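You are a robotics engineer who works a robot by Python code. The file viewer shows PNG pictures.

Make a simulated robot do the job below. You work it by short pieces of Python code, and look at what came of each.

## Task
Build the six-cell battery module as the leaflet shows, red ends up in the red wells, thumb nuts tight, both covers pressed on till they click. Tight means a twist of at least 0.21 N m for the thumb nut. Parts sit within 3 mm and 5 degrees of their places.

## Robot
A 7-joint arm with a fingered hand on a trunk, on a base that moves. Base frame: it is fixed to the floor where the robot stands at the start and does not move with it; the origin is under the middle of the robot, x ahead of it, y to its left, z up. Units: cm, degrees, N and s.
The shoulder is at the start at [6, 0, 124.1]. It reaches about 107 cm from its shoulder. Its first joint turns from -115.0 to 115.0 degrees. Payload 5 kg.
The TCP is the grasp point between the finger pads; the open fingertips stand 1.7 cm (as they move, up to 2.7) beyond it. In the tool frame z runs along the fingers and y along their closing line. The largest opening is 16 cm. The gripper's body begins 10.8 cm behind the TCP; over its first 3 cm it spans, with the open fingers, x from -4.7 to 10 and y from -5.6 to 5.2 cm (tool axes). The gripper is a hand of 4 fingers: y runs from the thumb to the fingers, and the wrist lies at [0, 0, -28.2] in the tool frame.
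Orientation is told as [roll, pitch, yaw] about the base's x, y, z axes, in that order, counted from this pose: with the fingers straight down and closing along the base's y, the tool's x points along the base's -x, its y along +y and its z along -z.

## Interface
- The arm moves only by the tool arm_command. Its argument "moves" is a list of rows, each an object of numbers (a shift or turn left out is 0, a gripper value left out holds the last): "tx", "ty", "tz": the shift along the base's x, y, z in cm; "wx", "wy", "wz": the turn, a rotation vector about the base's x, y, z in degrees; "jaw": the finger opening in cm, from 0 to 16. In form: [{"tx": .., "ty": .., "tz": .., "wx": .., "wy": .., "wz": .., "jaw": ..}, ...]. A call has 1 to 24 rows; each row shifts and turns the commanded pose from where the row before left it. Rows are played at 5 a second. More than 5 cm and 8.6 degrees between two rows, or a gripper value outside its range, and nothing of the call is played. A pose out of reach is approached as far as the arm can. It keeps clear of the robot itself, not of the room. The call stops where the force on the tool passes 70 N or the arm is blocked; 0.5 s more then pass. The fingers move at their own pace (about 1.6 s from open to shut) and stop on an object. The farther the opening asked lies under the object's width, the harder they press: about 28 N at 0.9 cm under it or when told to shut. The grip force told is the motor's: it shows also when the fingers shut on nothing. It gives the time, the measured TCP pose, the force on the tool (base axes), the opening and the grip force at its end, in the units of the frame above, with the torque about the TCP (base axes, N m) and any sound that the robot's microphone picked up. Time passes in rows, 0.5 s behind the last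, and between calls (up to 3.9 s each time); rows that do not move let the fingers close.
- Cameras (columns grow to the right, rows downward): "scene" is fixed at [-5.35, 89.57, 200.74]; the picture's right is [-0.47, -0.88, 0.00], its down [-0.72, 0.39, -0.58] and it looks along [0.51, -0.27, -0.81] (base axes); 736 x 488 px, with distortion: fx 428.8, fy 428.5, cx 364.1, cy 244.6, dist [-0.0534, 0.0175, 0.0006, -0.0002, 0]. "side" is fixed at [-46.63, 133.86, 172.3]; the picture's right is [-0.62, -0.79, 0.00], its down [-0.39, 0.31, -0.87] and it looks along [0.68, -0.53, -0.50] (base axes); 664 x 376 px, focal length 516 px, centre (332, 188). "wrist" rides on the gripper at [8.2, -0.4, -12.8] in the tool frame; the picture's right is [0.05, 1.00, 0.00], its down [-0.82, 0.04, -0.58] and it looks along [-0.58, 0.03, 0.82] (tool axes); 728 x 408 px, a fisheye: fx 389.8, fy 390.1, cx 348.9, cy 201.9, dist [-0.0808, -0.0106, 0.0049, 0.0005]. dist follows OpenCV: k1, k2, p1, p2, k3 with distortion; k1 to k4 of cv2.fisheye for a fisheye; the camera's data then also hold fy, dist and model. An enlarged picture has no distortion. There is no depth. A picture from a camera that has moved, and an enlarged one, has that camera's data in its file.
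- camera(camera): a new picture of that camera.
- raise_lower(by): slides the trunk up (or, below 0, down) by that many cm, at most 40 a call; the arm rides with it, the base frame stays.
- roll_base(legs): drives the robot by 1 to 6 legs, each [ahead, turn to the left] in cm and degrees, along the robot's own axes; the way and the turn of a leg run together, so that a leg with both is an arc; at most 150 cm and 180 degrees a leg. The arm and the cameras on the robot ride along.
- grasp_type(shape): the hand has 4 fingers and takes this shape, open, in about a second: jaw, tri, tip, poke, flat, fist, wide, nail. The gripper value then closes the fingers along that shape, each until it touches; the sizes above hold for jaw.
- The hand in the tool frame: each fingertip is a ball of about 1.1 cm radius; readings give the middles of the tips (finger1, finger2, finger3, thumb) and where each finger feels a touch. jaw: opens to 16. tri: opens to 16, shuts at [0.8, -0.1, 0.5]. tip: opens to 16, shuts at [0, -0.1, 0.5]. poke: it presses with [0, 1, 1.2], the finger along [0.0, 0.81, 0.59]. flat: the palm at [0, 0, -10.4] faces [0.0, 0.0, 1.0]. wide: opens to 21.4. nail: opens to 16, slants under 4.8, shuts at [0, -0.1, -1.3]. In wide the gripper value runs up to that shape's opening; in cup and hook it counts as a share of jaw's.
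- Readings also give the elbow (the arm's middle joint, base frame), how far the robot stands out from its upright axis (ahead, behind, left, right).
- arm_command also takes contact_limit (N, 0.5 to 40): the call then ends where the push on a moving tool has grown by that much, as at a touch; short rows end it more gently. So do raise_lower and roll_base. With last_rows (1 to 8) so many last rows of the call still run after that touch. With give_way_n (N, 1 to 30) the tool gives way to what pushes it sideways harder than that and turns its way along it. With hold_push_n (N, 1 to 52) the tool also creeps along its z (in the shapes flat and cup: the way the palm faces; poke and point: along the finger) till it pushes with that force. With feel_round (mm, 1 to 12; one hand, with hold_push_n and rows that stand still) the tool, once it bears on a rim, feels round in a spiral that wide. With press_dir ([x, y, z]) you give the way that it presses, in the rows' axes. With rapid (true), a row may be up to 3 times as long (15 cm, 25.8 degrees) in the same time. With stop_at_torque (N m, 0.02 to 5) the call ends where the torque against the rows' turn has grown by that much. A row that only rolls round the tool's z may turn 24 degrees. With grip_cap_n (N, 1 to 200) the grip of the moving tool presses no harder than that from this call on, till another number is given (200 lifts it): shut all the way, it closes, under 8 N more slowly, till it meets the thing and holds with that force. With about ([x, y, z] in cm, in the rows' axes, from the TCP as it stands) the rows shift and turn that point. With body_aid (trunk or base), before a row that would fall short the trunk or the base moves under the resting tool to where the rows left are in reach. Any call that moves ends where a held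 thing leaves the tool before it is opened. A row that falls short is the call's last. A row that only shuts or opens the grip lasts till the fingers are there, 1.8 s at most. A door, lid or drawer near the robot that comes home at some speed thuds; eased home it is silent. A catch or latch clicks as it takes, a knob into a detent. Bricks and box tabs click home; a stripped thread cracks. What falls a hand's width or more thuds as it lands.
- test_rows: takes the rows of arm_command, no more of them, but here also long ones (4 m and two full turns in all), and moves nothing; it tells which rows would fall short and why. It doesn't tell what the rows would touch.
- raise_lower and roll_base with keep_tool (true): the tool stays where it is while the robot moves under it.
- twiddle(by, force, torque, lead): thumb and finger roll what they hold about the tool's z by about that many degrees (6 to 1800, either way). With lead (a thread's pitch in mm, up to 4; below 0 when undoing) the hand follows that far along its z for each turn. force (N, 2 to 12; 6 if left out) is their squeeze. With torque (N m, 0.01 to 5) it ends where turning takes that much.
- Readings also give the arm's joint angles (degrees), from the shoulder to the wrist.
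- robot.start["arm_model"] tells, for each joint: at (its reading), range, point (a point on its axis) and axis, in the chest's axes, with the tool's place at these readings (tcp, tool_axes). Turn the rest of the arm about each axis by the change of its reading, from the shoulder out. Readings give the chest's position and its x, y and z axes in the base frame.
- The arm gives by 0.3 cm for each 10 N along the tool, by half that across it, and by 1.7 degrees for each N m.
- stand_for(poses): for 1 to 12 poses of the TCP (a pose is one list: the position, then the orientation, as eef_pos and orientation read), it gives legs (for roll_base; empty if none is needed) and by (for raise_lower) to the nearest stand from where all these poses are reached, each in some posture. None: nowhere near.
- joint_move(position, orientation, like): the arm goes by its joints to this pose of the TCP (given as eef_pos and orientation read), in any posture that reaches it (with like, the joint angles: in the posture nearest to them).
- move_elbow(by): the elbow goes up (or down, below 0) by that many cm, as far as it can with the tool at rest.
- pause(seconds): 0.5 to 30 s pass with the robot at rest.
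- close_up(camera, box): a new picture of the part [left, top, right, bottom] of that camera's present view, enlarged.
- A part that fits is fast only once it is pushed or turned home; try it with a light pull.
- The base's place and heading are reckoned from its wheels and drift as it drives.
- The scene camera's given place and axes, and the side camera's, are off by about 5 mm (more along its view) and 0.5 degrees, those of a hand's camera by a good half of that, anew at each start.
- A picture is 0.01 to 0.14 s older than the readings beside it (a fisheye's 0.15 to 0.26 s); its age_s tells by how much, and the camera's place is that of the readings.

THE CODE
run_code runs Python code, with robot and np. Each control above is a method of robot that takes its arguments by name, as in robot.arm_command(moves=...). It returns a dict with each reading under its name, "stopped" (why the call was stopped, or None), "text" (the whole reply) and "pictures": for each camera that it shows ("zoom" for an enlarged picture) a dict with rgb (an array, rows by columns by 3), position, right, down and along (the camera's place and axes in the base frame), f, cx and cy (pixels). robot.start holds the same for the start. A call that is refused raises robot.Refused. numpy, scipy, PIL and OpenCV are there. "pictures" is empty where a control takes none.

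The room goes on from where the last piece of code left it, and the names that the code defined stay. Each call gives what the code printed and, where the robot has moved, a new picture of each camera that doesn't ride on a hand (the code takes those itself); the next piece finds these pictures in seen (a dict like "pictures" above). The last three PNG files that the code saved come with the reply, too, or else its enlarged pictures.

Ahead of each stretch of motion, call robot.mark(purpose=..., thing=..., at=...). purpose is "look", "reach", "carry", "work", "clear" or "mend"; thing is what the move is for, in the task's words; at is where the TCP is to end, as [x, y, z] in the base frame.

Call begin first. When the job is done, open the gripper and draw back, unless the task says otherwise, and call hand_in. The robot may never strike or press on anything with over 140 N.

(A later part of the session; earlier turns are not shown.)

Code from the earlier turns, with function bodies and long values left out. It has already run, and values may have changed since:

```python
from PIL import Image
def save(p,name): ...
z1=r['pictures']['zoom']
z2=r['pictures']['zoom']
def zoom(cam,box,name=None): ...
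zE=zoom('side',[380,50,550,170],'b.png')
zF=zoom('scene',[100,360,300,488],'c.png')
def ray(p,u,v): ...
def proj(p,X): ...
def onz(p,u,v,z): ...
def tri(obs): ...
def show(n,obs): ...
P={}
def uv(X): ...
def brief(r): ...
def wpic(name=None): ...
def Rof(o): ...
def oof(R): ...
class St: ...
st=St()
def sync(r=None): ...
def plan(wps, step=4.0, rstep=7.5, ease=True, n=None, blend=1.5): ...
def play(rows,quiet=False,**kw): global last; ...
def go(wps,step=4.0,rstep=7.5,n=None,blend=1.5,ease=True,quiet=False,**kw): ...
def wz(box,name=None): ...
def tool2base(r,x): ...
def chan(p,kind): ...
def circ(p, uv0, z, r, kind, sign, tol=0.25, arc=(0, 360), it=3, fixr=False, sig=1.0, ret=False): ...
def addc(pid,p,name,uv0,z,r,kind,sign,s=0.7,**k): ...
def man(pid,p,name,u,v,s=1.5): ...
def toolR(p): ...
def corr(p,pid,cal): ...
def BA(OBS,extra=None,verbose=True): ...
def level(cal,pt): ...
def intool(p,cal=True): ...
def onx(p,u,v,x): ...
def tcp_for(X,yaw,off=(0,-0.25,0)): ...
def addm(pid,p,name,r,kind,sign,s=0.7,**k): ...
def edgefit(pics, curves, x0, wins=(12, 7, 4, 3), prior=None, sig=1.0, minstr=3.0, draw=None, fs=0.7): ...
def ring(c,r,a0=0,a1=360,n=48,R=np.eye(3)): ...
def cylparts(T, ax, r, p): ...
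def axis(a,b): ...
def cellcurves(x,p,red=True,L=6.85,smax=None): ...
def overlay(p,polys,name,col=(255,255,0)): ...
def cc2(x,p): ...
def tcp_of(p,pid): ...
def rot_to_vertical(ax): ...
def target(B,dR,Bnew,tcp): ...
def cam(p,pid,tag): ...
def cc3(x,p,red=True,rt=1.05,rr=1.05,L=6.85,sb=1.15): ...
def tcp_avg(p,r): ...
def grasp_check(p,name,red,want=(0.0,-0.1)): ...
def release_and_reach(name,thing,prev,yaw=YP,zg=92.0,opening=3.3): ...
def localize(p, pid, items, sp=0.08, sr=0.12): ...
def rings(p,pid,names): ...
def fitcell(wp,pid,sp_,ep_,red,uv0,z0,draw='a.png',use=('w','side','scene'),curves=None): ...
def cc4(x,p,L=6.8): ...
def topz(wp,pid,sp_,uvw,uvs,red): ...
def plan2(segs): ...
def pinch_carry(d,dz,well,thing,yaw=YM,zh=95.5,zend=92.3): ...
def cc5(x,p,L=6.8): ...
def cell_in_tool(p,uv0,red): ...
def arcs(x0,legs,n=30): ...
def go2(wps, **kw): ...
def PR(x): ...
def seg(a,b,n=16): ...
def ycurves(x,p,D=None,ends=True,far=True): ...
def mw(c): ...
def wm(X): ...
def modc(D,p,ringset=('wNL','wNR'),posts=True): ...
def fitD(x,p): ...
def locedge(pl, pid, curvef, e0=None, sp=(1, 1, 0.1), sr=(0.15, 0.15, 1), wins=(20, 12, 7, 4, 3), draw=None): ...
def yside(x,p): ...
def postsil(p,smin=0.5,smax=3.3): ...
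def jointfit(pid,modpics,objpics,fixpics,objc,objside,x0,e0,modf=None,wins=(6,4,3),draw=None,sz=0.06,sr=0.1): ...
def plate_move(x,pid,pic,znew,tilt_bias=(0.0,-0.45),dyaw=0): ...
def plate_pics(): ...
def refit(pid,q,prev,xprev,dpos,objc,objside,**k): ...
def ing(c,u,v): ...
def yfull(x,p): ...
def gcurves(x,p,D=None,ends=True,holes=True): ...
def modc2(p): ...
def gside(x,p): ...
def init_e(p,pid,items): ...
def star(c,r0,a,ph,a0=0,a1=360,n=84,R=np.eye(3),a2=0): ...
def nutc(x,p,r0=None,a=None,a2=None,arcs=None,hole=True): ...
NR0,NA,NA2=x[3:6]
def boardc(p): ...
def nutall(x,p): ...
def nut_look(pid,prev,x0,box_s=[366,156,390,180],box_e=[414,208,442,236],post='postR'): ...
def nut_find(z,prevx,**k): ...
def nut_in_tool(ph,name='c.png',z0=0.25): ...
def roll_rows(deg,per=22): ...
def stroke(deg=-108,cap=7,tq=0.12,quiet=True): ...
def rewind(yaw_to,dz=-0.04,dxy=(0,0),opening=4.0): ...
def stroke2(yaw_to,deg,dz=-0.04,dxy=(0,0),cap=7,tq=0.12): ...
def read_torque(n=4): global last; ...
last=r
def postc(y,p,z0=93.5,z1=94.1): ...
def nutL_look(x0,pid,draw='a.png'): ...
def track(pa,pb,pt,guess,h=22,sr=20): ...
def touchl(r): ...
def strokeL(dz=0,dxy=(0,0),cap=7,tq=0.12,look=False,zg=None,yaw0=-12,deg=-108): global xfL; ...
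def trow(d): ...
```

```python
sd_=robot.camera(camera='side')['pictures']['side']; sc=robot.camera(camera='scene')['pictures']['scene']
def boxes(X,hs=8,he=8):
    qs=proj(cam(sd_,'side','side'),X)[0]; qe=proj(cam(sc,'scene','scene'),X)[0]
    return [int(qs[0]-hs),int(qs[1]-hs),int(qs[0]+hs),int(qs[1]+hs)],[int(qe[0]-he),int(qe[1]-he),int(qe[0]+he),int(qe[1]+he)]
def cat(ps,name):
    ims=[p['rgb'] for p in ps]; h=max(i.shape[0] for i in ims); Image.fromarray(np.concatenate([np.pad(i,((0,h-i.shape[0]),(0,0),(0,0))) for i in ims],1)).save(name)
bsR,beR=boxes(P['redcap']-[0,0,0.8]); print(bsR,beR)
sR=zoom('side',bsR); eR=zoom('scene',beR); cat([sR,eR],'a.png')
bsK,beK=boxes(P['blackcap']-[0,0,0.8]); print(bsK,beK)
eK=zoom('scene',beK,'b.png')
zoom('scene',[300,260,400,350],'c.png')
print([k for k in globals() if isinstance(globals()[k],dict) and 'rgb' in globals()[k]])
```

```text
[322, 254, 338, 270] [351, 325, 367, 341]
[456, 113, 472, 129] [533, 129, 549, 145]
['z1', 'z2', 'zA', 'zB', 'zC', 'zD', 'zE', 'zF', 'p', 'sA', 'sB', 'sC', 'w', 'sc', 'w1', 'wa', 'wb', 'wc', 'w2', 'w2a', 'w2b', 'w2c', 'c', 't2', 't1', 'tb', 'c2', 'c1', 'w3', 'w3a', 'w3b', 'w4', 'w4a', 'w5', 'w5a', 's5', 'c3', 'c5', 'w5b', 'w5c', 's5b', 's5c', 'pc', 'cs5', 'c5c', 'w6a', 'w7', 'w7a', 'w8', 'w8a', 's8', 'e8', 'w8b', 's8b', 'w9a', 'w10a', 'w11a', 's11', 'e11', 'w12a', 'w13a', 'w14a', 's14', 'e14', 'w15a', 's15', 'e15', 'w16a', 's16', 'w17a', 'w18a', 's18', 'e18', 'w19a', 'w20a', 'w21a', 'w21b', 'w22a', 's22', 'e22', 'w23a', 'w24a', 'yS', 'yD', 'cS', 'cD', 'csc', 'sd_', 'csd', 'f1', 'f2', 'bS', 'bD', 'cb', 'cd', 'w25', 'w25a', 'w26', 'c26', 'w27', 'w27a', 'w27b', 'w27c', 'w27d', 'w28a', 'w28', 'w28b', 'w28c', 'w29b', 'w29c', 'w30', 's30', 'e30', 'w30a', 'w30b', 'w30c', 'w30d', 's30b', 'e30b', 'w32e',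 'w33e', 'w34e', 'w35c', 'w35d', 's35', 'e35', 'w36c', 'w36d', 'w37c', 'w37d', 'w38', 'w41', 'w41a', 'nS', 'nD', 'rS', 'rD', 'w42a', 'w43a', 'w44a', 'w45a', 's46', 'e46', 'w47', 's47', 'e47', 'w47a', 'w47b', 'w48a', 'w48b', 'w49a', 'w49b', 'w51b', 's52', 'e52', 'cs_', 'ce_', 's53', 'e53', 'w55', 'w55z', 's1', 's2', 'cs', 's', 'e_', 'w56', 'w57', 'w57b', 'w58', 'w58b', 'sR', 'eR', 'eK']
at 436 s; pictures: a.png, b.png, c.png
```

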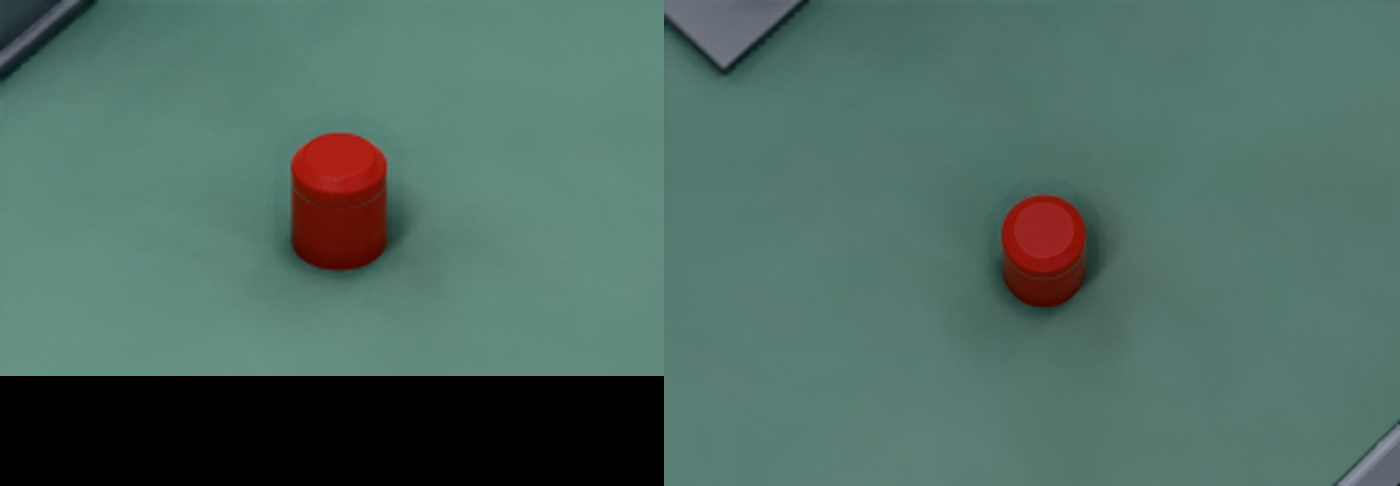

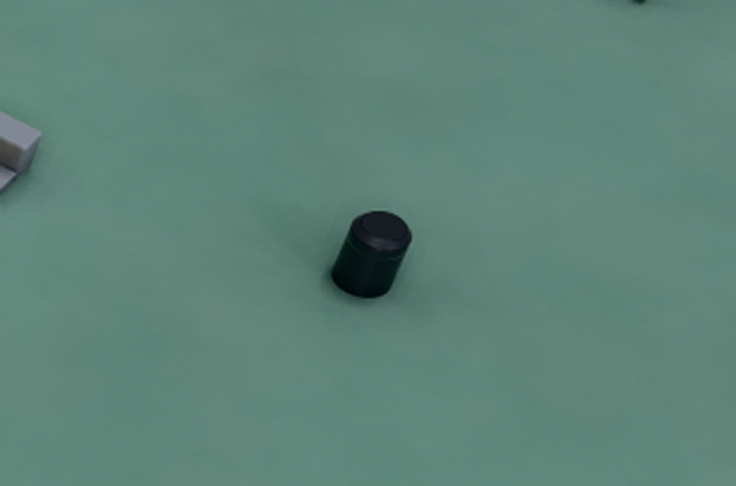

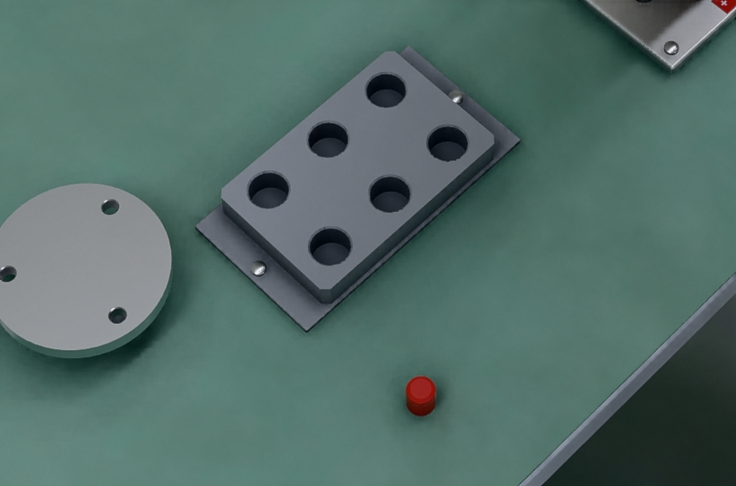

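```python
def capc(x,p,D=None,parts='tsb'):
    # x: top centre xyz, tilt a,b ; D: r, r_top, chamfer h, H
    r,rt,hc,H=D if D is not None else CD
    ax=axis(x[3],x[4]); T=np.array(x[:3]); R,h=cylparts(T,ax,r,p); cs=[]
    if 't' in parts: cs.append(ring(T,rt,0,350,30,R))
    if 'f' in parts: cs.append(ring(T-ax*hc,r,-60,60,14,R))
    if 's' in parts:
        for sg in(-1,1):
            o=R@np.array([np.cos(np.radians(h*sg)),np.sin(np.radians(h*sg)),0])*r
            cs.append(seg(T+o-ax*(hc+0.1),T+o-ax*(H-0.1),10))
    if 'b' in parts: cs.append(ring(T-ax*H,r,-70,70,16,R))
    return cs
pf=[cam(sR,'side','side'),cam(eR,'scene','scene')]
y,sd,q=edgefit(pf,lambda y,p:capc([*y[:3],0,0],p,y[3:],'tfsb'),[*P['redcap'],0.7,0.5,0.2,1.7],wins=(8,6,4,3),minstr=0.6,draw='a.png'); print(y,sd,q,'bottom',y[2]-y[6])
for n,(u,v) in dict(trayNL=(307,331),trayNR=(520,141),base=(673,70)).items():
    X=onz(cam(zoom('scene',[300,260,400,350]),'scene','scene'),u,v,85.1); print(n,X,uv(X))
cat([z1,z2],'b.png'); cat([zE,zF],'c.png')
```

```text
[39.964 66.269 86.769  0.791  0.572  0.195  1.812] [0.008 0.005 0.014 0.004 0.004 0.014 0.013] (0.36, 138, 160) bottom 84.95734863141563
trayNL [46.53  69.863 85.1  ] [64.362 53.883 85.1  ]
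trayNR [51.591 53.784 85.1  ] [64.678 37.03  85.1  ]
base [51.62  43.477 85.1  ] [61.795 27.133 85.1  ]
at 436 s; pictures: a.png, b.png, c.png
```

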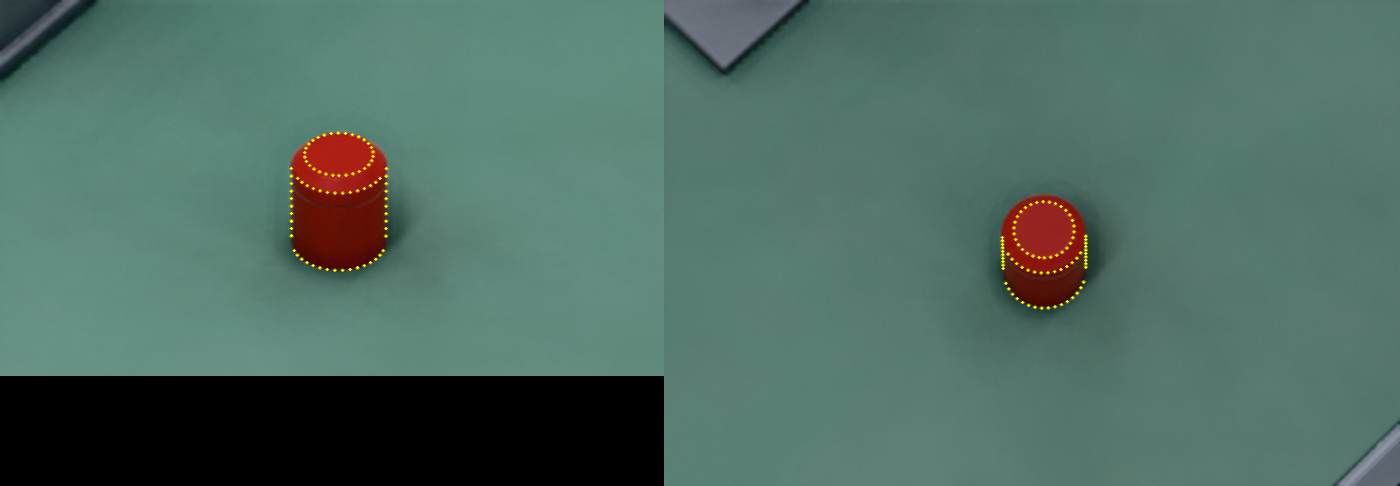

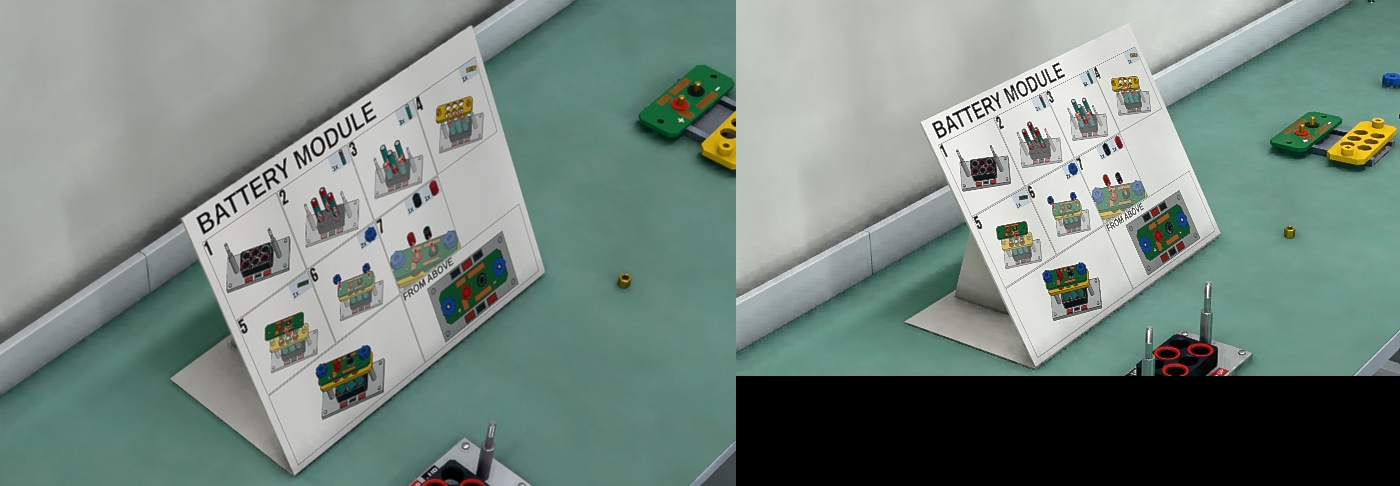

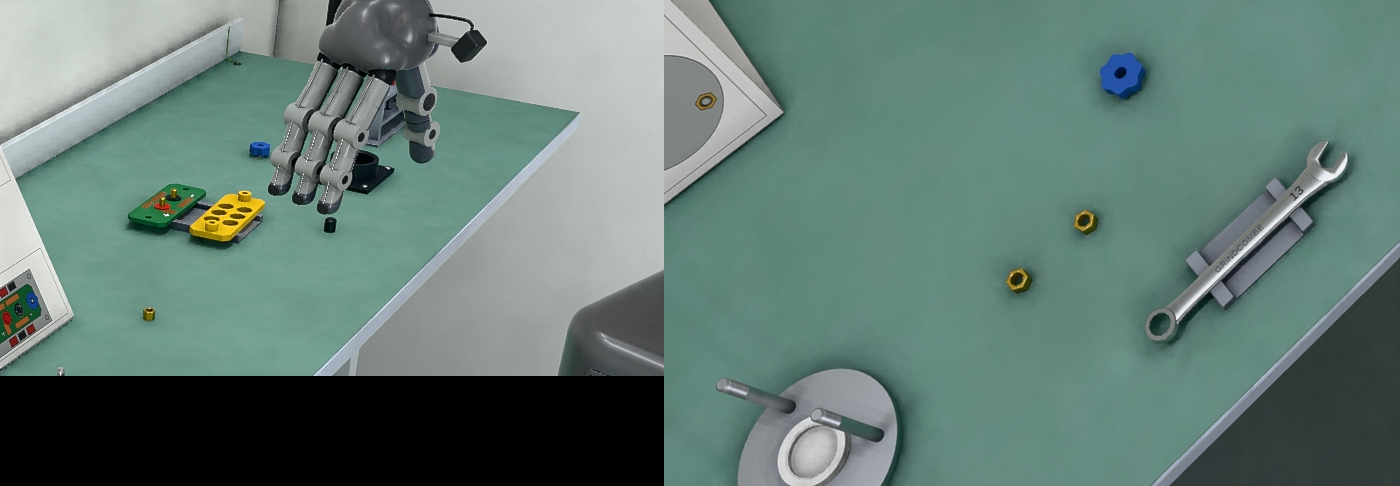

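```python
CD=(0.791,0.572,0.195,1.812); RC=y[:3].copy()
OFFC=np.array([1.04,0.48,0.1])
sync(last); st.R=Rof([0,0,-131.5]); st.jaw=4.0
Tc=tcp_for(RC-OFFC,-163,(0,-0.15,0)); Tc[2]=86.85
hov=Tc.copy(); hov[2]=89.6
p0=st.p.copy(); up=p0+[0,0,3.6]; m=p0+(hov-p0)*0.45; m[2]=99.5; m2=hov+(p0-hov)*0.08; m2[2]=93.5
rows=plan2([([(up,[0,0,-131.5],4.0)],dict(n=3,ease=False)),([(m,[0,0,-148],3.6),(m2,[0,0,-162],3.0),(hov,[0,0,-163],2.8)],dict(step=4.2,blend=2.5))])
print(len(rows),robot.test_rows(moves=rows+[dict(tz=-2.8)])['text'])
```

```text
13 every row is in reach
fingertips at the last pose, as now bent (base frame): [[44.6, 57.4, 86.3], [39.6, 63.6, 86.1], [38.8, 55.7, 86.2], [38.2, 68.1, 86.4]]
at 436 s; pictures: scene, side
```

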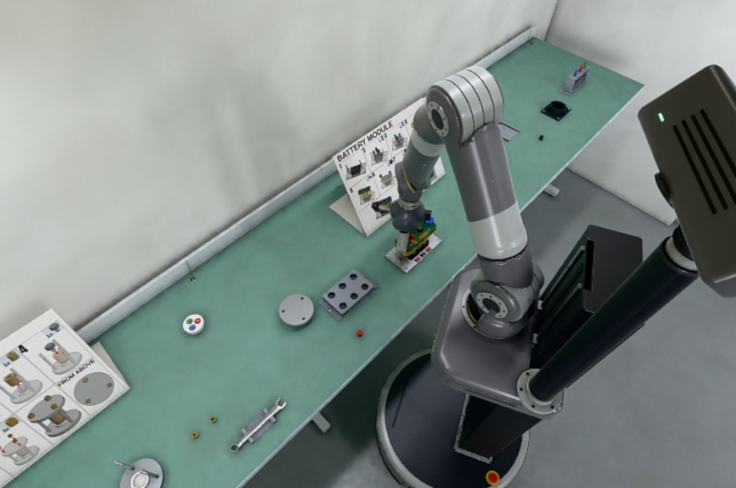

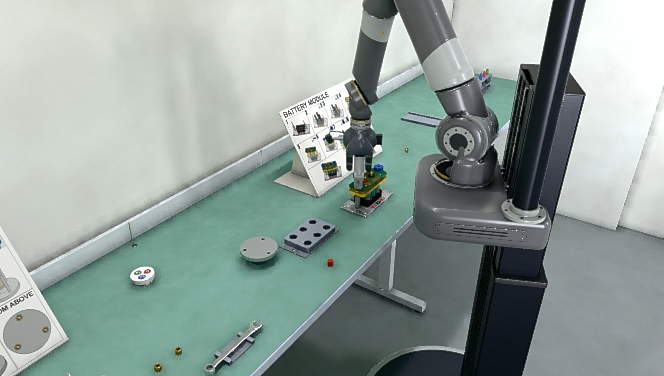

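```python
robot.mark(purpose='clear',thing='left thumb nut',at=[float(v) for v in up])
r=play([dict(jaw=4.0)]+rows[:3],quiet=True); print(r['eef_pos'],r['contact_force'],r['stopped'],touchl(r))
robot.mark(purpose='reach',thing='red cover',at=[float(v) for v in Tc])
rr_=rows[3:]; l=rr_[-1]; rr_=rr_[:-1]+[{k:(v*0.8 if k!='jaw' else v) for k,v in l.items()},{k:(v*0.2 if k!='jaw' else v) for k,v in l.items()}]
if not r['stopped']: r=play(rr_)
w60=wz([270,90,420,240],'c.png')
```

```text
[55.7, 42.03, 98.99] [0.2, 0.0, 0.0] None []
{'stopped': None, 'time_s': 440.5, 'eef_pos': [38.87, 65.62, 89.59], 'orientation': [-0.2, 0.5, -162.8], 'contact_force': [-0.2, 0.3, 0.3], 'moment': [-0.05, -0.01, -0.01], 'finger_gap': 2.96, 'grip_force': 0.1, 'fingertips': [[3.05, 12.14, -1.26], [0.01, 2.39, 0.63], [-2.97, 12.37, -1.44], [0.02, -2.68, 0.46]], 'joint angles': [-20.7, 29.3, -12.8, 143.7, 37.5, 10.9, 82.2]}
  > joints allow a turn about the tool's z of: [130.0, -350.0]
  meas-cmd [-0.098 -0.025 -0.01 ] [ 0.338 -0.419  0.201]
at 441 s; pictures: scene, side, c.png
```

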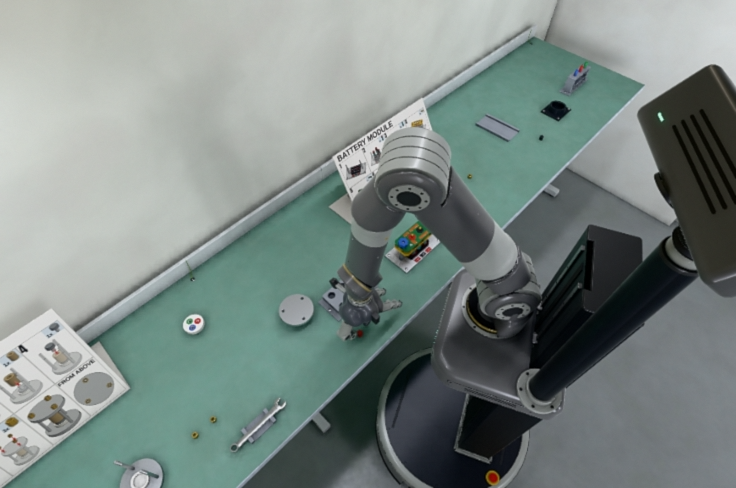

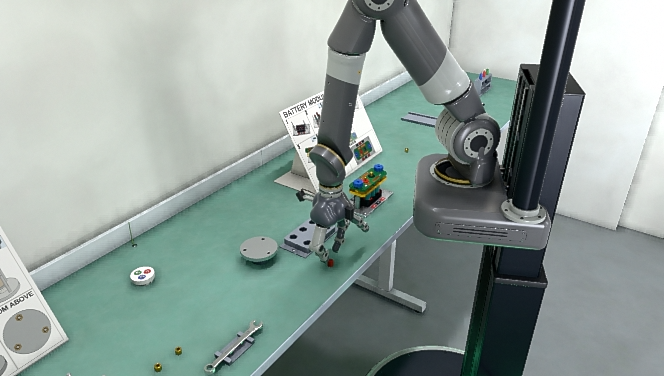

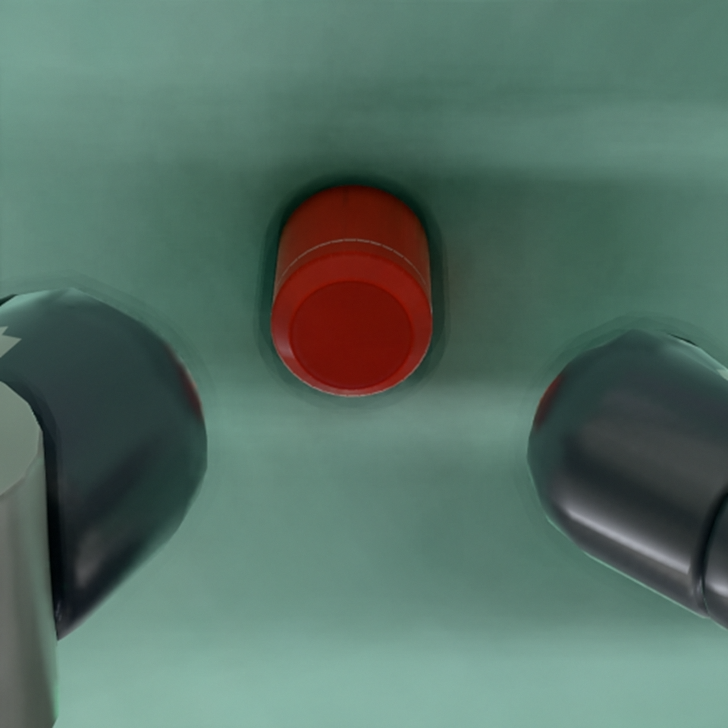

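```python
def cap_in_tool(box=[270,90,420,240],z0=2.8,zprior=None,name='c.png',tilt=False,xy0=(0,-0.2),parts='tfsb',wins=(30,20,14,10,6,4,3)):
    wb=wz(box); c=cam(wb,'x','w'); t0=tcp_of(wb,'x'); Rt=toolR(wb); X0=t0+Rt@np.array([*xy0,z0])
    if tilt:
        y,sd,q=edgefit([c],lambda y,p:capc(y,p,None,parts),[*X0,0,0],wins=wins,minstr=0.8,draw=name)
    else:
        y,sd,q=edgefit([c],lambda y,p:capc([*y,0,0],p,None,parts),X0,wins=wins,minstr=0.8,draw=name,prior=(lambda y:[(y[2]-zprior[0])/zprior[1]]) if zprior else None)
    t=Rt.T@(y[:3]-t0); print('cap in tool',t,'frame',y,sd,q,'tcp',t0); return t,y,wb
t,y,wb=cap_in_tool(xy0=(0,-0.4))
t2_,y2,wb=cap_in_tool(xy0=(0,-0.4),zprior=(86.72,0.01),name='b.png')
```

```text
cap in tool [-0.06  -0.374  2.46 ] frame [38.877 66.068 86.972] [0.016 0.005 0.034] (0.46, 57, 80) tcp [39.028 65.714 89.431]
cap in tool [-0.139 -0.371  2.71 ] frame [38.805 66.044 86.722] [0.006 0.004 0.011] (0.64, 54, 81) tcp [39.028 65.714 89.431]
at 441 s; pictures: c.png, b.png
```

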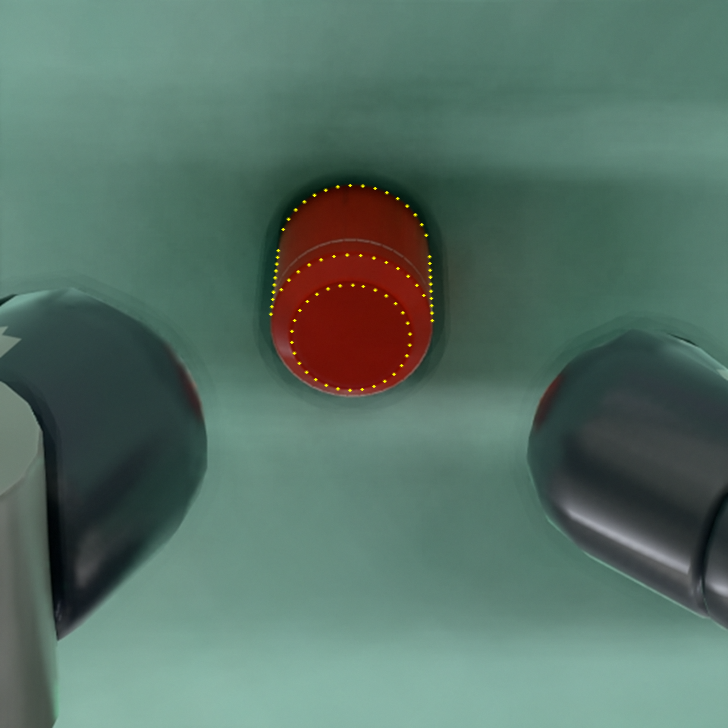

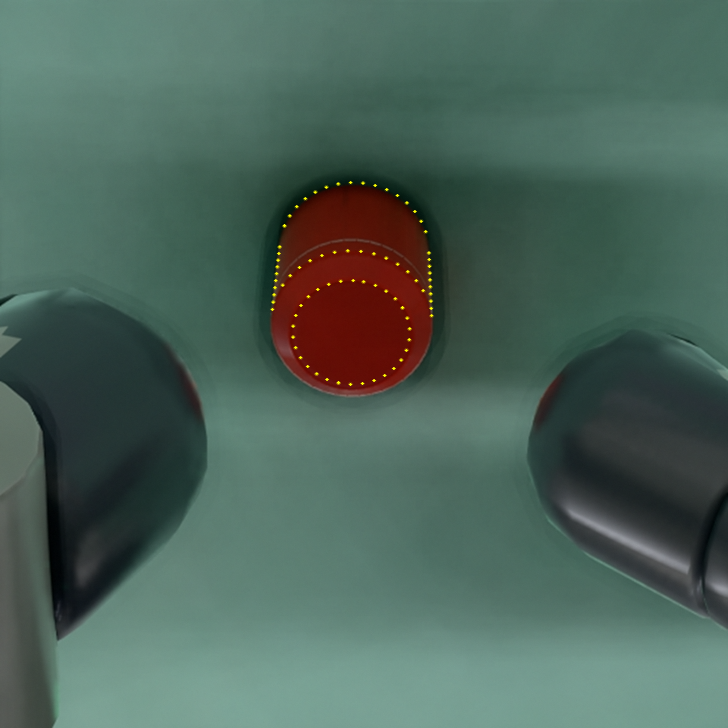

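```python
CD=(0.8,0.6,0.2,1.8)
t,y,wb=cap_in_tool(xy0=(-0.1,-0.37),z0=2.7,wins=(8,6,4,3))
t2_,y2,wb=cap_in_tool(xy0=(-0.1,-0.37),z0=2.7,zprior=(86.72,0.01),name='b.png',wins=(8,6,4,3))
```

```text
cap in tool [-0.156 -0.372  2.679] frame [38.788 66.04  86.753] [0.017 0.005 0.034] (0.47, 62, 80) tcp [39.028 65.714 89.431]
cap in tool [-0.17  -0.372  2.709] frame [38.774 66.035 86.723] [0.006 0.003 0.012] (0.49, 63, 81) tcp [39.028 65.714 89.431]
at 441 s; pictures: c.png, b.png
```

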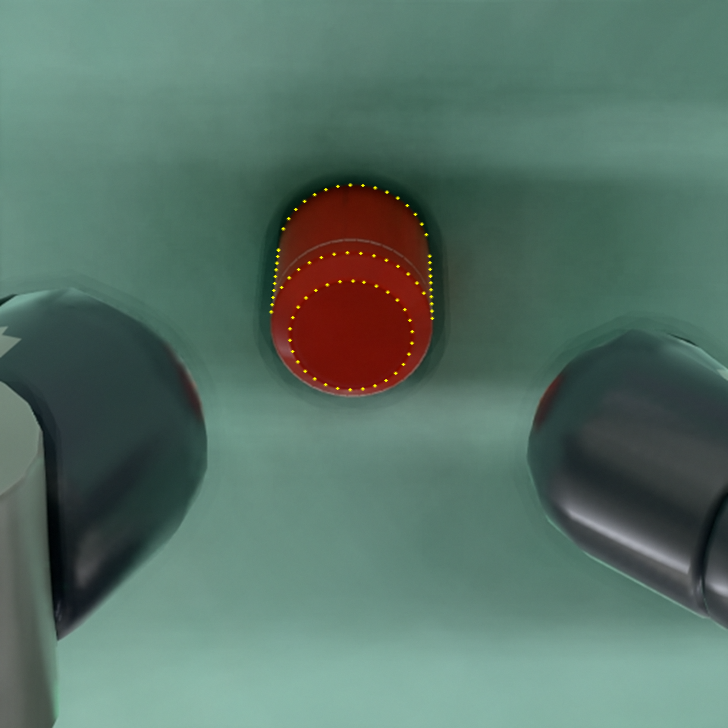

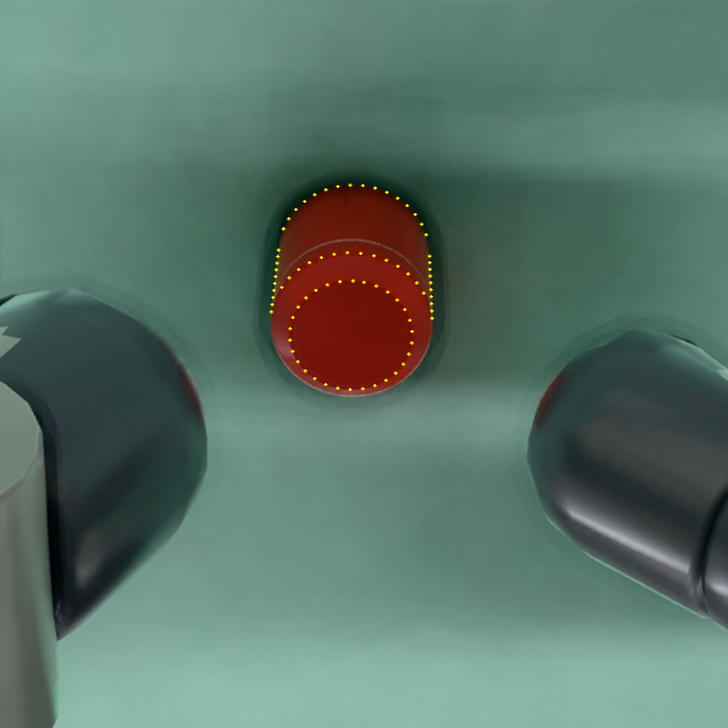

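```python
d=np.array([y[0],y[1],0])-np.array([*tcp_of(wb,'x')[:2],0])-Rof([0,0,-163])@np.array([0,-0.13,0]); print(d)
rows=[dict(tx=d[0]*0.5,ty=d[1]*0.5,tz=-0.5)]*2+[dict(tz=-0.5)]*2+[dict(tz=-0.25)]+[dict(tz=-0.1)]*8
r=play(rows,contact_limit=2.5)
t,y,wb=cap_in_tool(box=[290,130,400,240],z0=0.1)
```

```text
[-0.202  0.201  0.   ]
{'stopped': "stopped in row 11: the force on the tool changed by as much as was asked; the commanded pose now lies on the row's line, as far along as the tool got", 'time_s': 443.3, 'eef_pos': [38.71, 65.91, 86.93], 'orientation': [-0.3, 0.5, -162.9], 'contact_force': [1.0, -0.4, 2.4], 'moment': [0.04, 0.04, -0.02], 'finger_gap': 2.81, 'grip_force': 0.1, 'fingertips': [[3.05, 12.14, -1.26], [0.01, 2.39, 0.63], [-2.97, 12.37, -1.44], [0.02, -2.68, 0.46]], 'joint angles': [-14.1, 33.8, -5.6, 142.5, 41.4, 5.1, 80.9]}
  > touch: [-, -, -, [-0.71, -3.05, 1.88]]
  > joints allow a turn about the tool's z of: [130.0, -360.0]
  > stopped in row 11: the force on the tool changed by as much as was asked; the commanded pose now lies on the row's line, as far along as the tool got
  meas-cmd [-0.056  0.064  0.38 ] [ 0.433 -0.39   0.101]
cap in tool [-0.148 -0.029  0.056] frame [38.756 65.925 86.661] [0.01  0.004 0.018] (0.51, 55, 80) tcp [38.905 65.94  86.718]
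at 443 s; pictures: scene, side, c.png
```

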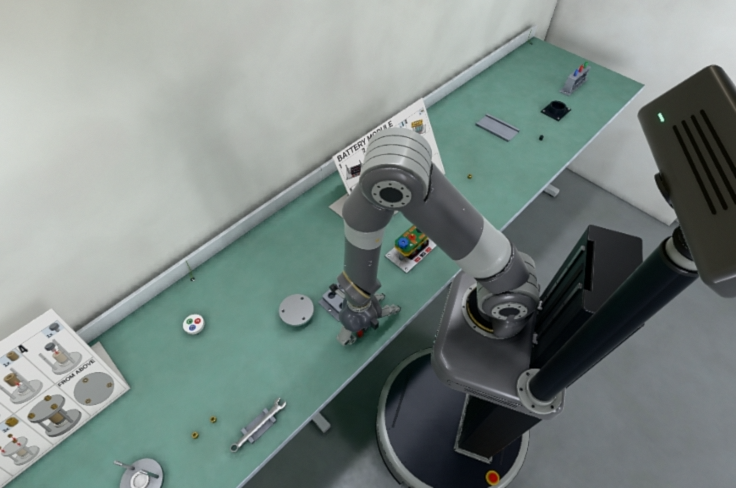

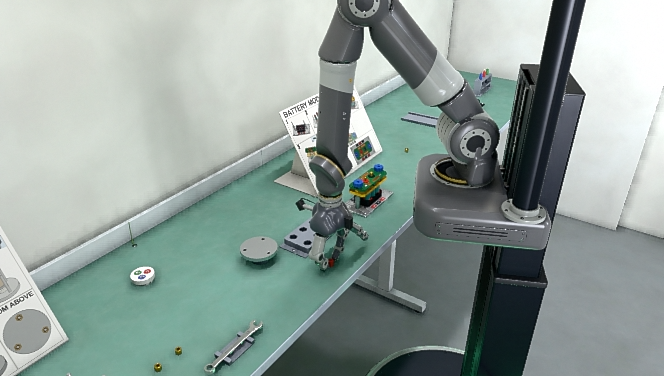

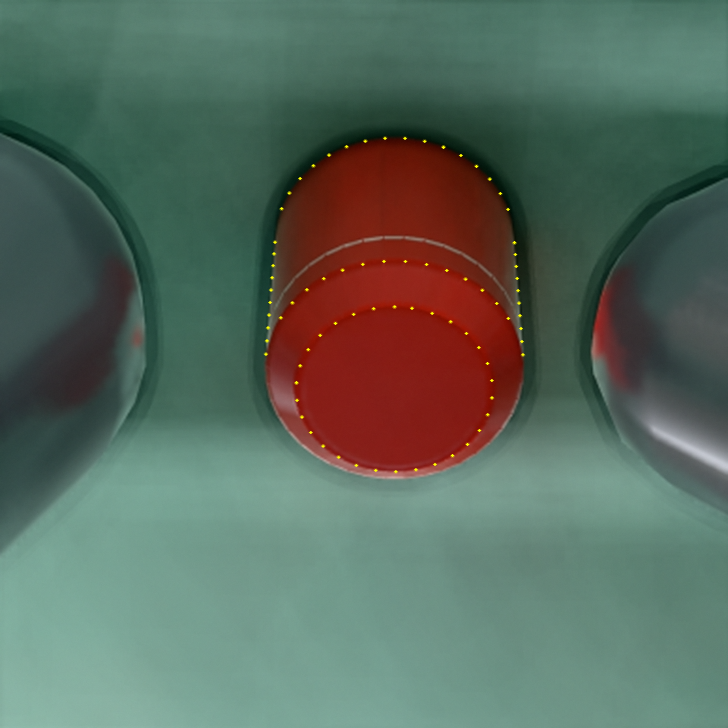

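```python
d=st.R@np.array([-0.16,0.08,0])
r=play([dict(tx=d[0],ty=d[1],tz=0.02),dict(),dict(jaw=0.3),dict(),dict()],grip_cap_n=12)
t,y,wb=cap_in_tool(box=[290,130,400,240],z0=0.1)
t,y,wb=cap_in_tool(box=[290,130,400,240],z0=t[2],xy0=t[:2],tilt=True,name='b.png',wins=(6,4,3))
```

```text
{'stopped': None, 'time_s': 445.8, 'eef_pos': [38.68, 65.74, 87.09], 'orientation': [-0.2, 0.5, -162.9], 'contact_force': [-0.6, -0.8, 0.7], 'moment': [0.04, -0.03, 0.0], 'finger_gap': 1.27, 'grip_force': 5.5, 'fingertips': [[3.0, 10.28, 0.06], [0.04, 1.64, 0.65], [-2.93, 9.95, 0.12], [-0.01, -1.81, 0.41]], 'joint angles': [-13.9, 33.7, -5.3, 142.9, 41.6, 4.8, 80.9]}
  > mean force: [0.05, 0.32, 1.18]
  > touch: [-, [0.1, 0.79, 0.57], -, [0.11, -0.88, 0.59]]
  > joints allow a turn about the tool's z of: [130.0, -360.0]
  meas-cmd [ 0.099 -0.046  0.14 ] [-0.096 -0.029 -0.001]
cap in tool [ 0.16  -0.144  0.011] frame [38.855 65.928 86.939] [0.017 0.006 0.03 ] (1.07, 39, 79) tcp [38.743 65.743 86.948]
cap in tool [ 0.139 -0.144  0.043] frame [38.834 65.922 86.907  1.077 -1.78 ] [0.013 0.005 0.023 0.164 0.113] (0.34, 58, 80) tcp [38.743 65.743 86.948]
at 446 s; pictures: scene, side, c.png, b.png
```

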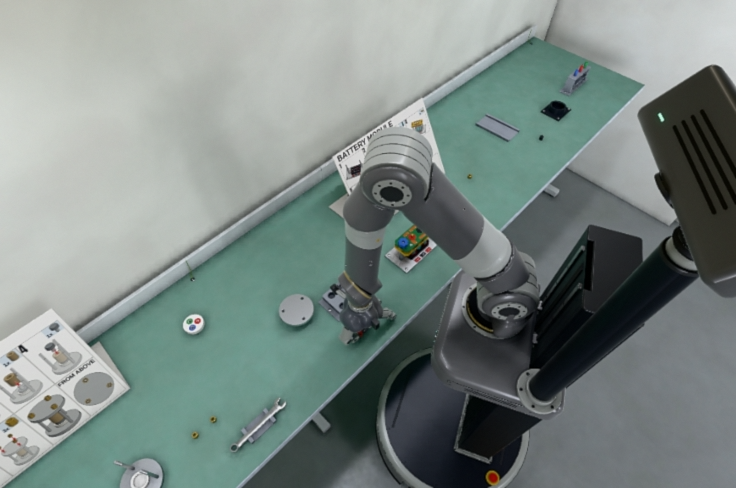

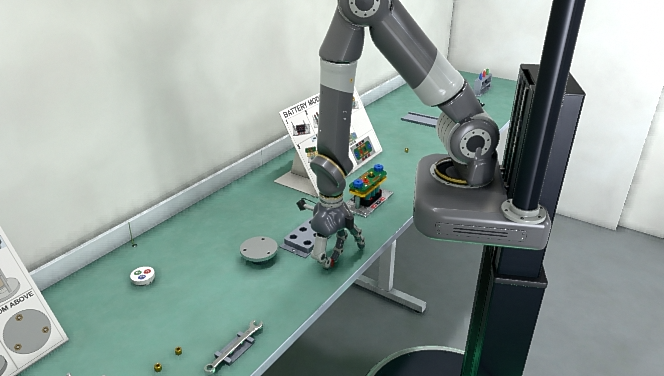

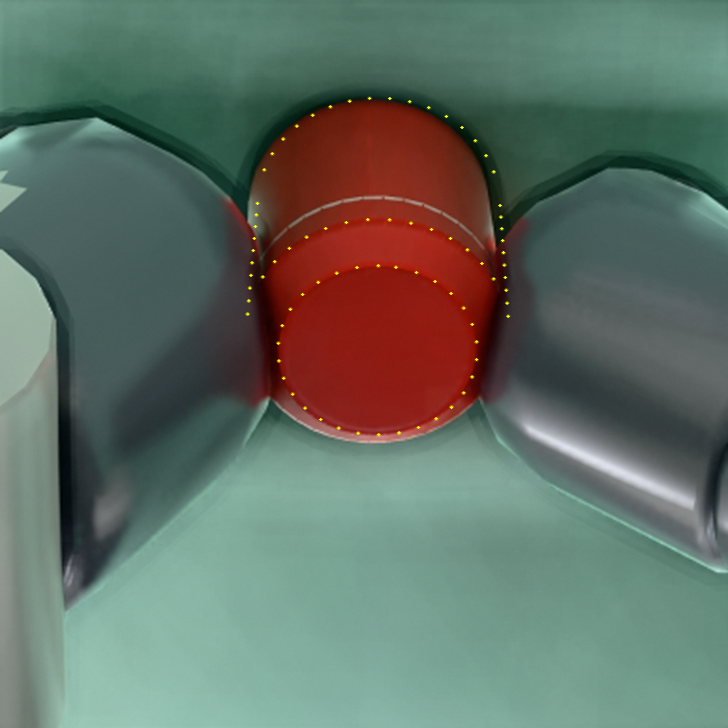

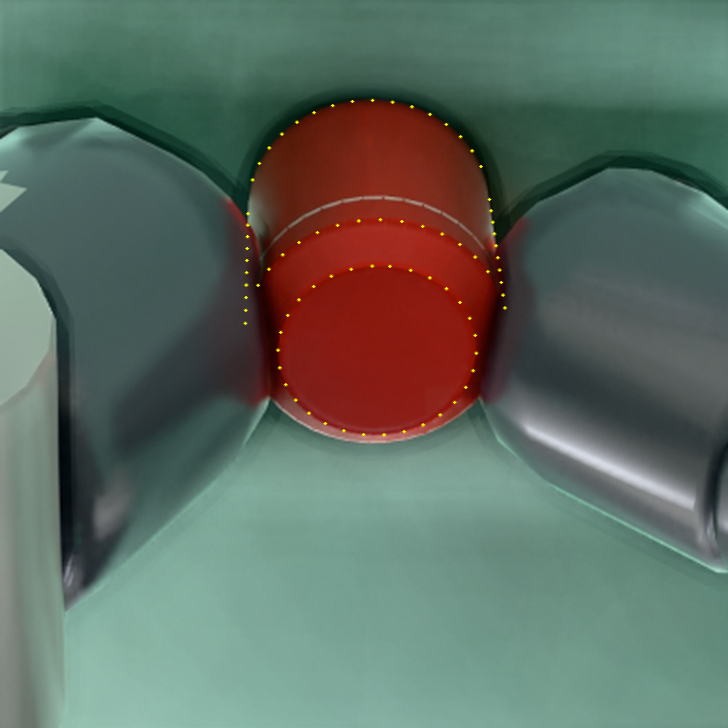

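```python
P['studR']=np.array([58.11,38.42,94.78]); P['studB']=np.array([59.28,34.76,94.78])
offC=np.array([0.14,-0.144,0.04])
Tp=tcp_for(P['studR']-OFFC,-72.3,offC); Tp[2]=97.15
robot.mark(purpose='carry',thing='red cover',at=[float(Tp[0]),float(Tp[1]),95.3])
p0=st.p.copy()
a=p0+[0,0,1.6]; b=p0+(Tp-p0)*0.08; b[2]=95; m=p0+(Tp-p0)*0.4; m[2]=100; c_=Tp+(p0-Tp)*0.08; c_[2]=99.6
rows=plan2([([(a,[0,0,-163])],dict(n=3,ease=False)),([(b,[0,0,-152]),(m,[0,0,-125]),(c_,[0,0,-78]),(Tp,[0,0,-72.3])],dict(step=4.0,blend=2.5))])
l=rows[-1]; rows=rows[:-1]+[{k:v*0.8 for k,v in l.items()},{k:v*0.2 for k,v in l.items()}]
tr=robot.test_rows(moves=rows[:24])['text']; print(len(rows),tr)
if len(rows)<=24 and tr.startswith('every'): r=play(rows)
bsS,beS=boxes(P['studR']+[0,0,0.6],10,12); print(bsS,beS)
s61=zoom('side',bsS); e61=zoom('scene',beS); cat([s61,e61],'a.png')
w61=wz([200,40,480,270],'b.png'); w61b=wz([290,130,400,240],'c.png')
```

```text
18 every row is in reach
fingertips at the last pose, as now bent (base frame): [[66.1, 43.7, 96.9], [58.8, 38.3, 96.4], [67.7, 37.9, 96.8], [55.6, 37.3, 96.6]]
{'stopped': None, 'time_s': 449.9, 'eef_pos': [57.2, 37.84, 96.95], 'orientation': [0.2, -0.7, -72.8], 'contact_force': [1.3, 0.4, -0.7], 'moment': [0.03, 0.01, 0.0], 'finger_gap': 1.35, 'grip_force': 4.9, 'fingertips': [[2.91, 9.4, 0.49], [0.04, 1.64, 0.65], [-3.01, 9.51, 0.4], [0.05, -1.93, 0.37]], 'joint angles': [29.8, 22.0, -19.1, 133.1, 7.2, 30.5, -43.7]}
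  > touch: [-, [0.32, 0.76, 0.51], -, [0.24, -0.74, 0.43]]
  > joints allow a turn about the tool's z of: [320.0, -180.0]
  meas-cmd [-0.05 -0.01 -0.2 ] [-0.608 -0.401 -0.499]
[355, 165, 375, 185] [400, 220, 424, 244]
at 450 s; pictures: scene, side, a.png, b.png, c.png
```

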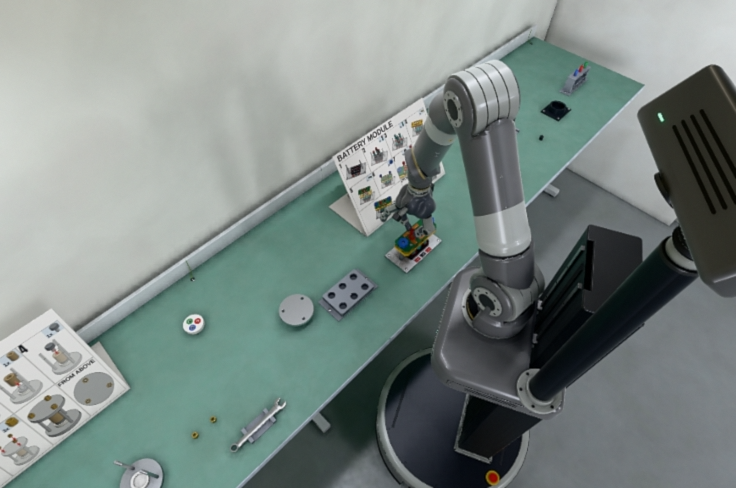

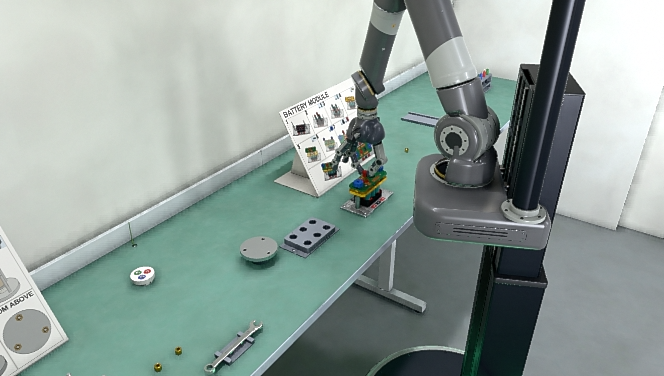

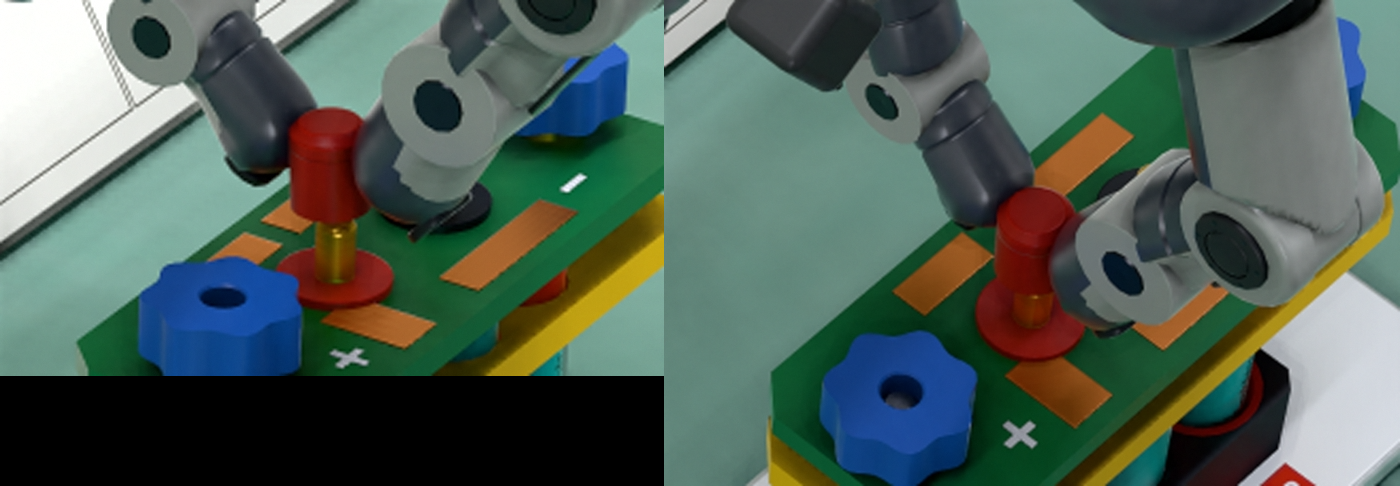

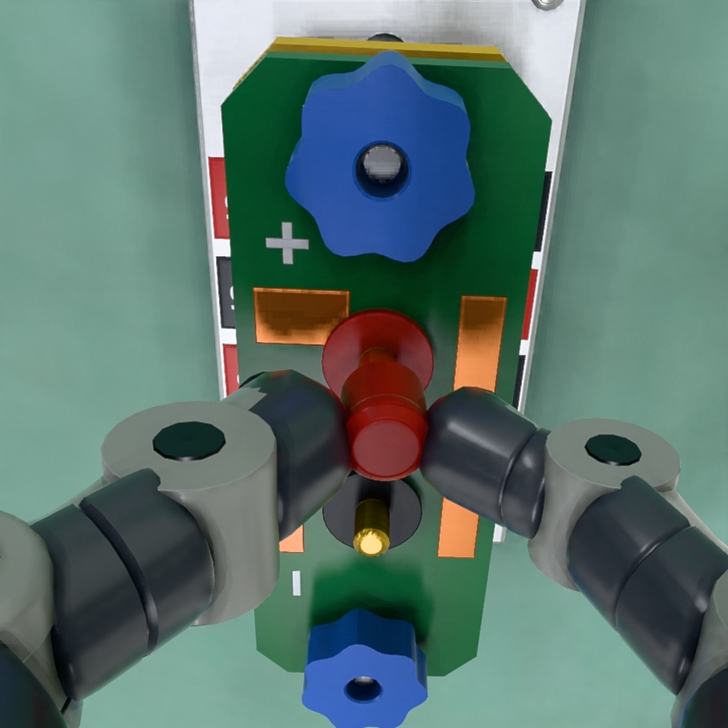

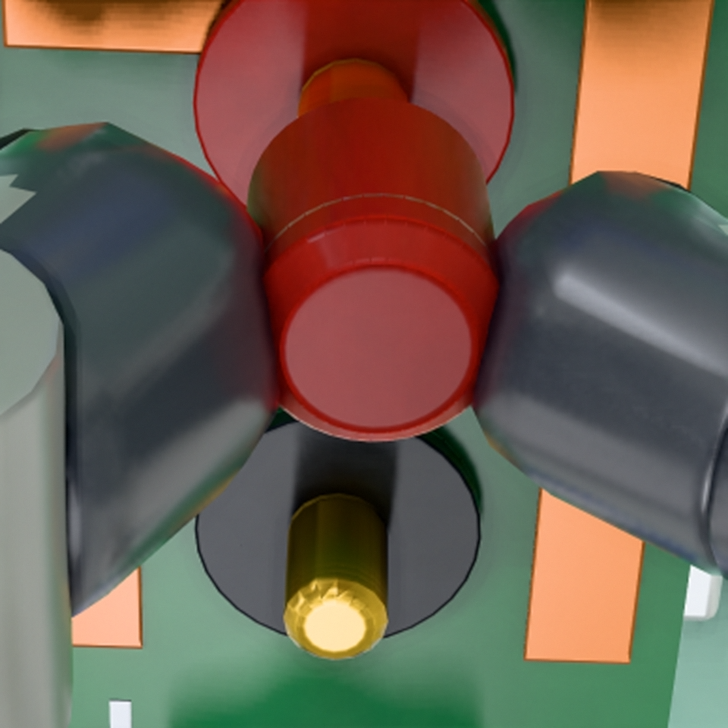

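```python
pf=[cam(s61,'side','side'),cam(e61,'scene','scene')]
# fixed cameras: washer + stud
def studc(y,p,rs=0.385,zz=(93.75,94.3),arc=(-110,70)):
    T=np.array([y[0],y[1],y[2]]); R,h=cylparts(T,np.array([0,0,1.]),rs,p); cs=[ring(T,1.2,*arc,30,R)]
    if p['id']=='side':
        for sg in(-1,1):
            o=R@np.array([np.cos(np.radians(h*sg)),np.sin(np.radians(h*sg)),0])*rs
            cs.append(seg([y[0]+o[0],y[1]+o[1],zz[0]],[y[0]+o[0],y[1]+o[1],zz[1]],10))
    return cs
ys,sd,q=edgefit(pf,lambda y,p:studc(y,p,arc=(-110,110) if p['id']=='side' else (-140,60)),[58.05,38.47,93.53],wins=(6,4,3),minstr=1.0); print('washer fixed',ys,sd,q)
def capfix(y,p):
    cs=capc(y,p,None,'tfsb'); return [cs[0],cs[1],cs[2],cs[4]]
yc,sd,q=edgefit(pf,capfix,[58.1,38.5,97.0,0,0],wins=(14,10,6,4,3),minstr=0.8); print('cap fixed',yc,sd,q)
ax=axis(yc[3],yc[4]); B=yc[:3]-ax*1.8; print('bottom',B,'rel',B-ys)
ims=[]
for p_ in pf:
    overlay(p_,studc(ys,p_)+capfix(yc,p_),'t.png'); ims.append({'rgb':np.array(Image.open('t.png'))})
cat(ims,'a.png')
# wrist
P['nutLtop']=np.array([*P['postL'][:2],95.0]); P['washR']=np.array([58.11,38.42,93.53])
e0=init_e(w61,'w61',[('nutLtop',383,170),('nutRtop',363,688),('washR',377,360)])
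def fixedc(p):
    return [star(P['nutLtop'],NR0,NA,0.6,0,360,84,np.eye(3),NA2)]+[c for c in boardc(p)]
e61_=locedge([w61],'w61',fixedc,e0,wins=(10,7,4,3),draw='b.png')
c=cam(w61b,'w61','w'); c1=cam(w61,'w61','w')
def washw(y,p):
    R,h=cylparts(np.array(y[:3]),np.array([0,0,1.]),1.2,p); return [ring(y[:3],1.2,-120,120,40,R)]
yw,sd,q=edgefit([c1],lambda y,p:washw([*y,93.53],p),P['washR'][:2],wins=(10,6,4,3),minstr=1.0); print('washer wrist',yw,sd,q)
t0=tcp_of(w61b,'w61')
ycw,sd,q=edgefit([c],lambda y,p:capc(y,p,None,'tfb'),[*(t0+toolR(w61b)@offC),0,0],wins=(14,10,6,4,3),minstr=0.8,draw='c.png'); print('cap wrist',ycw,sd,q)
Bw=ycw[:3]-axis(ycw[3],ycw[4])*1.8; print('bottom',Bw,Bw[:2]-yw,'tcp',t0, toolR(w61b).T@(ycw[:3]-t0))
```

```text
washer fixed [58.16  38.419 93.355] [0.018 0.016 0.02 ] (0.74, 48, 73)
cap fixed [58.3   38.574 96.855  1.995  2.133] [0.012 0.011 0.012 0.469 0.501] (0.51, 97, 139)
bottom [58.237 38.507 95.057] rel [0.077 0.088 1.702]
init [1.102 0.528 0.31 ] [-0.01  -0.026 -0.005 -0.014  0.015  0.04 ]
w61 [ 1.11   0.591  0.057 -0.031  0.627 -0.199] [0.012 0.008 0.02  0.099 0.237 0.067] (0.51, 131, 177)
washer wrist [58.106 38.427] [0.011 0.01 ] (0.99, 20, 40)
cap wrist [58.349 38.577 96.88   3.783  1.616] [0.007 0.019 0.035 0.145 0.171] (0.44, 40, 60)
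bottom [58.23  38.526 95.085] [0.124 0.099] tcp [58.476 38.518 97.01 ] [ 0.095 -0.104  0.129]
at 450 s; pictures: a.png, b.png, c.png
```

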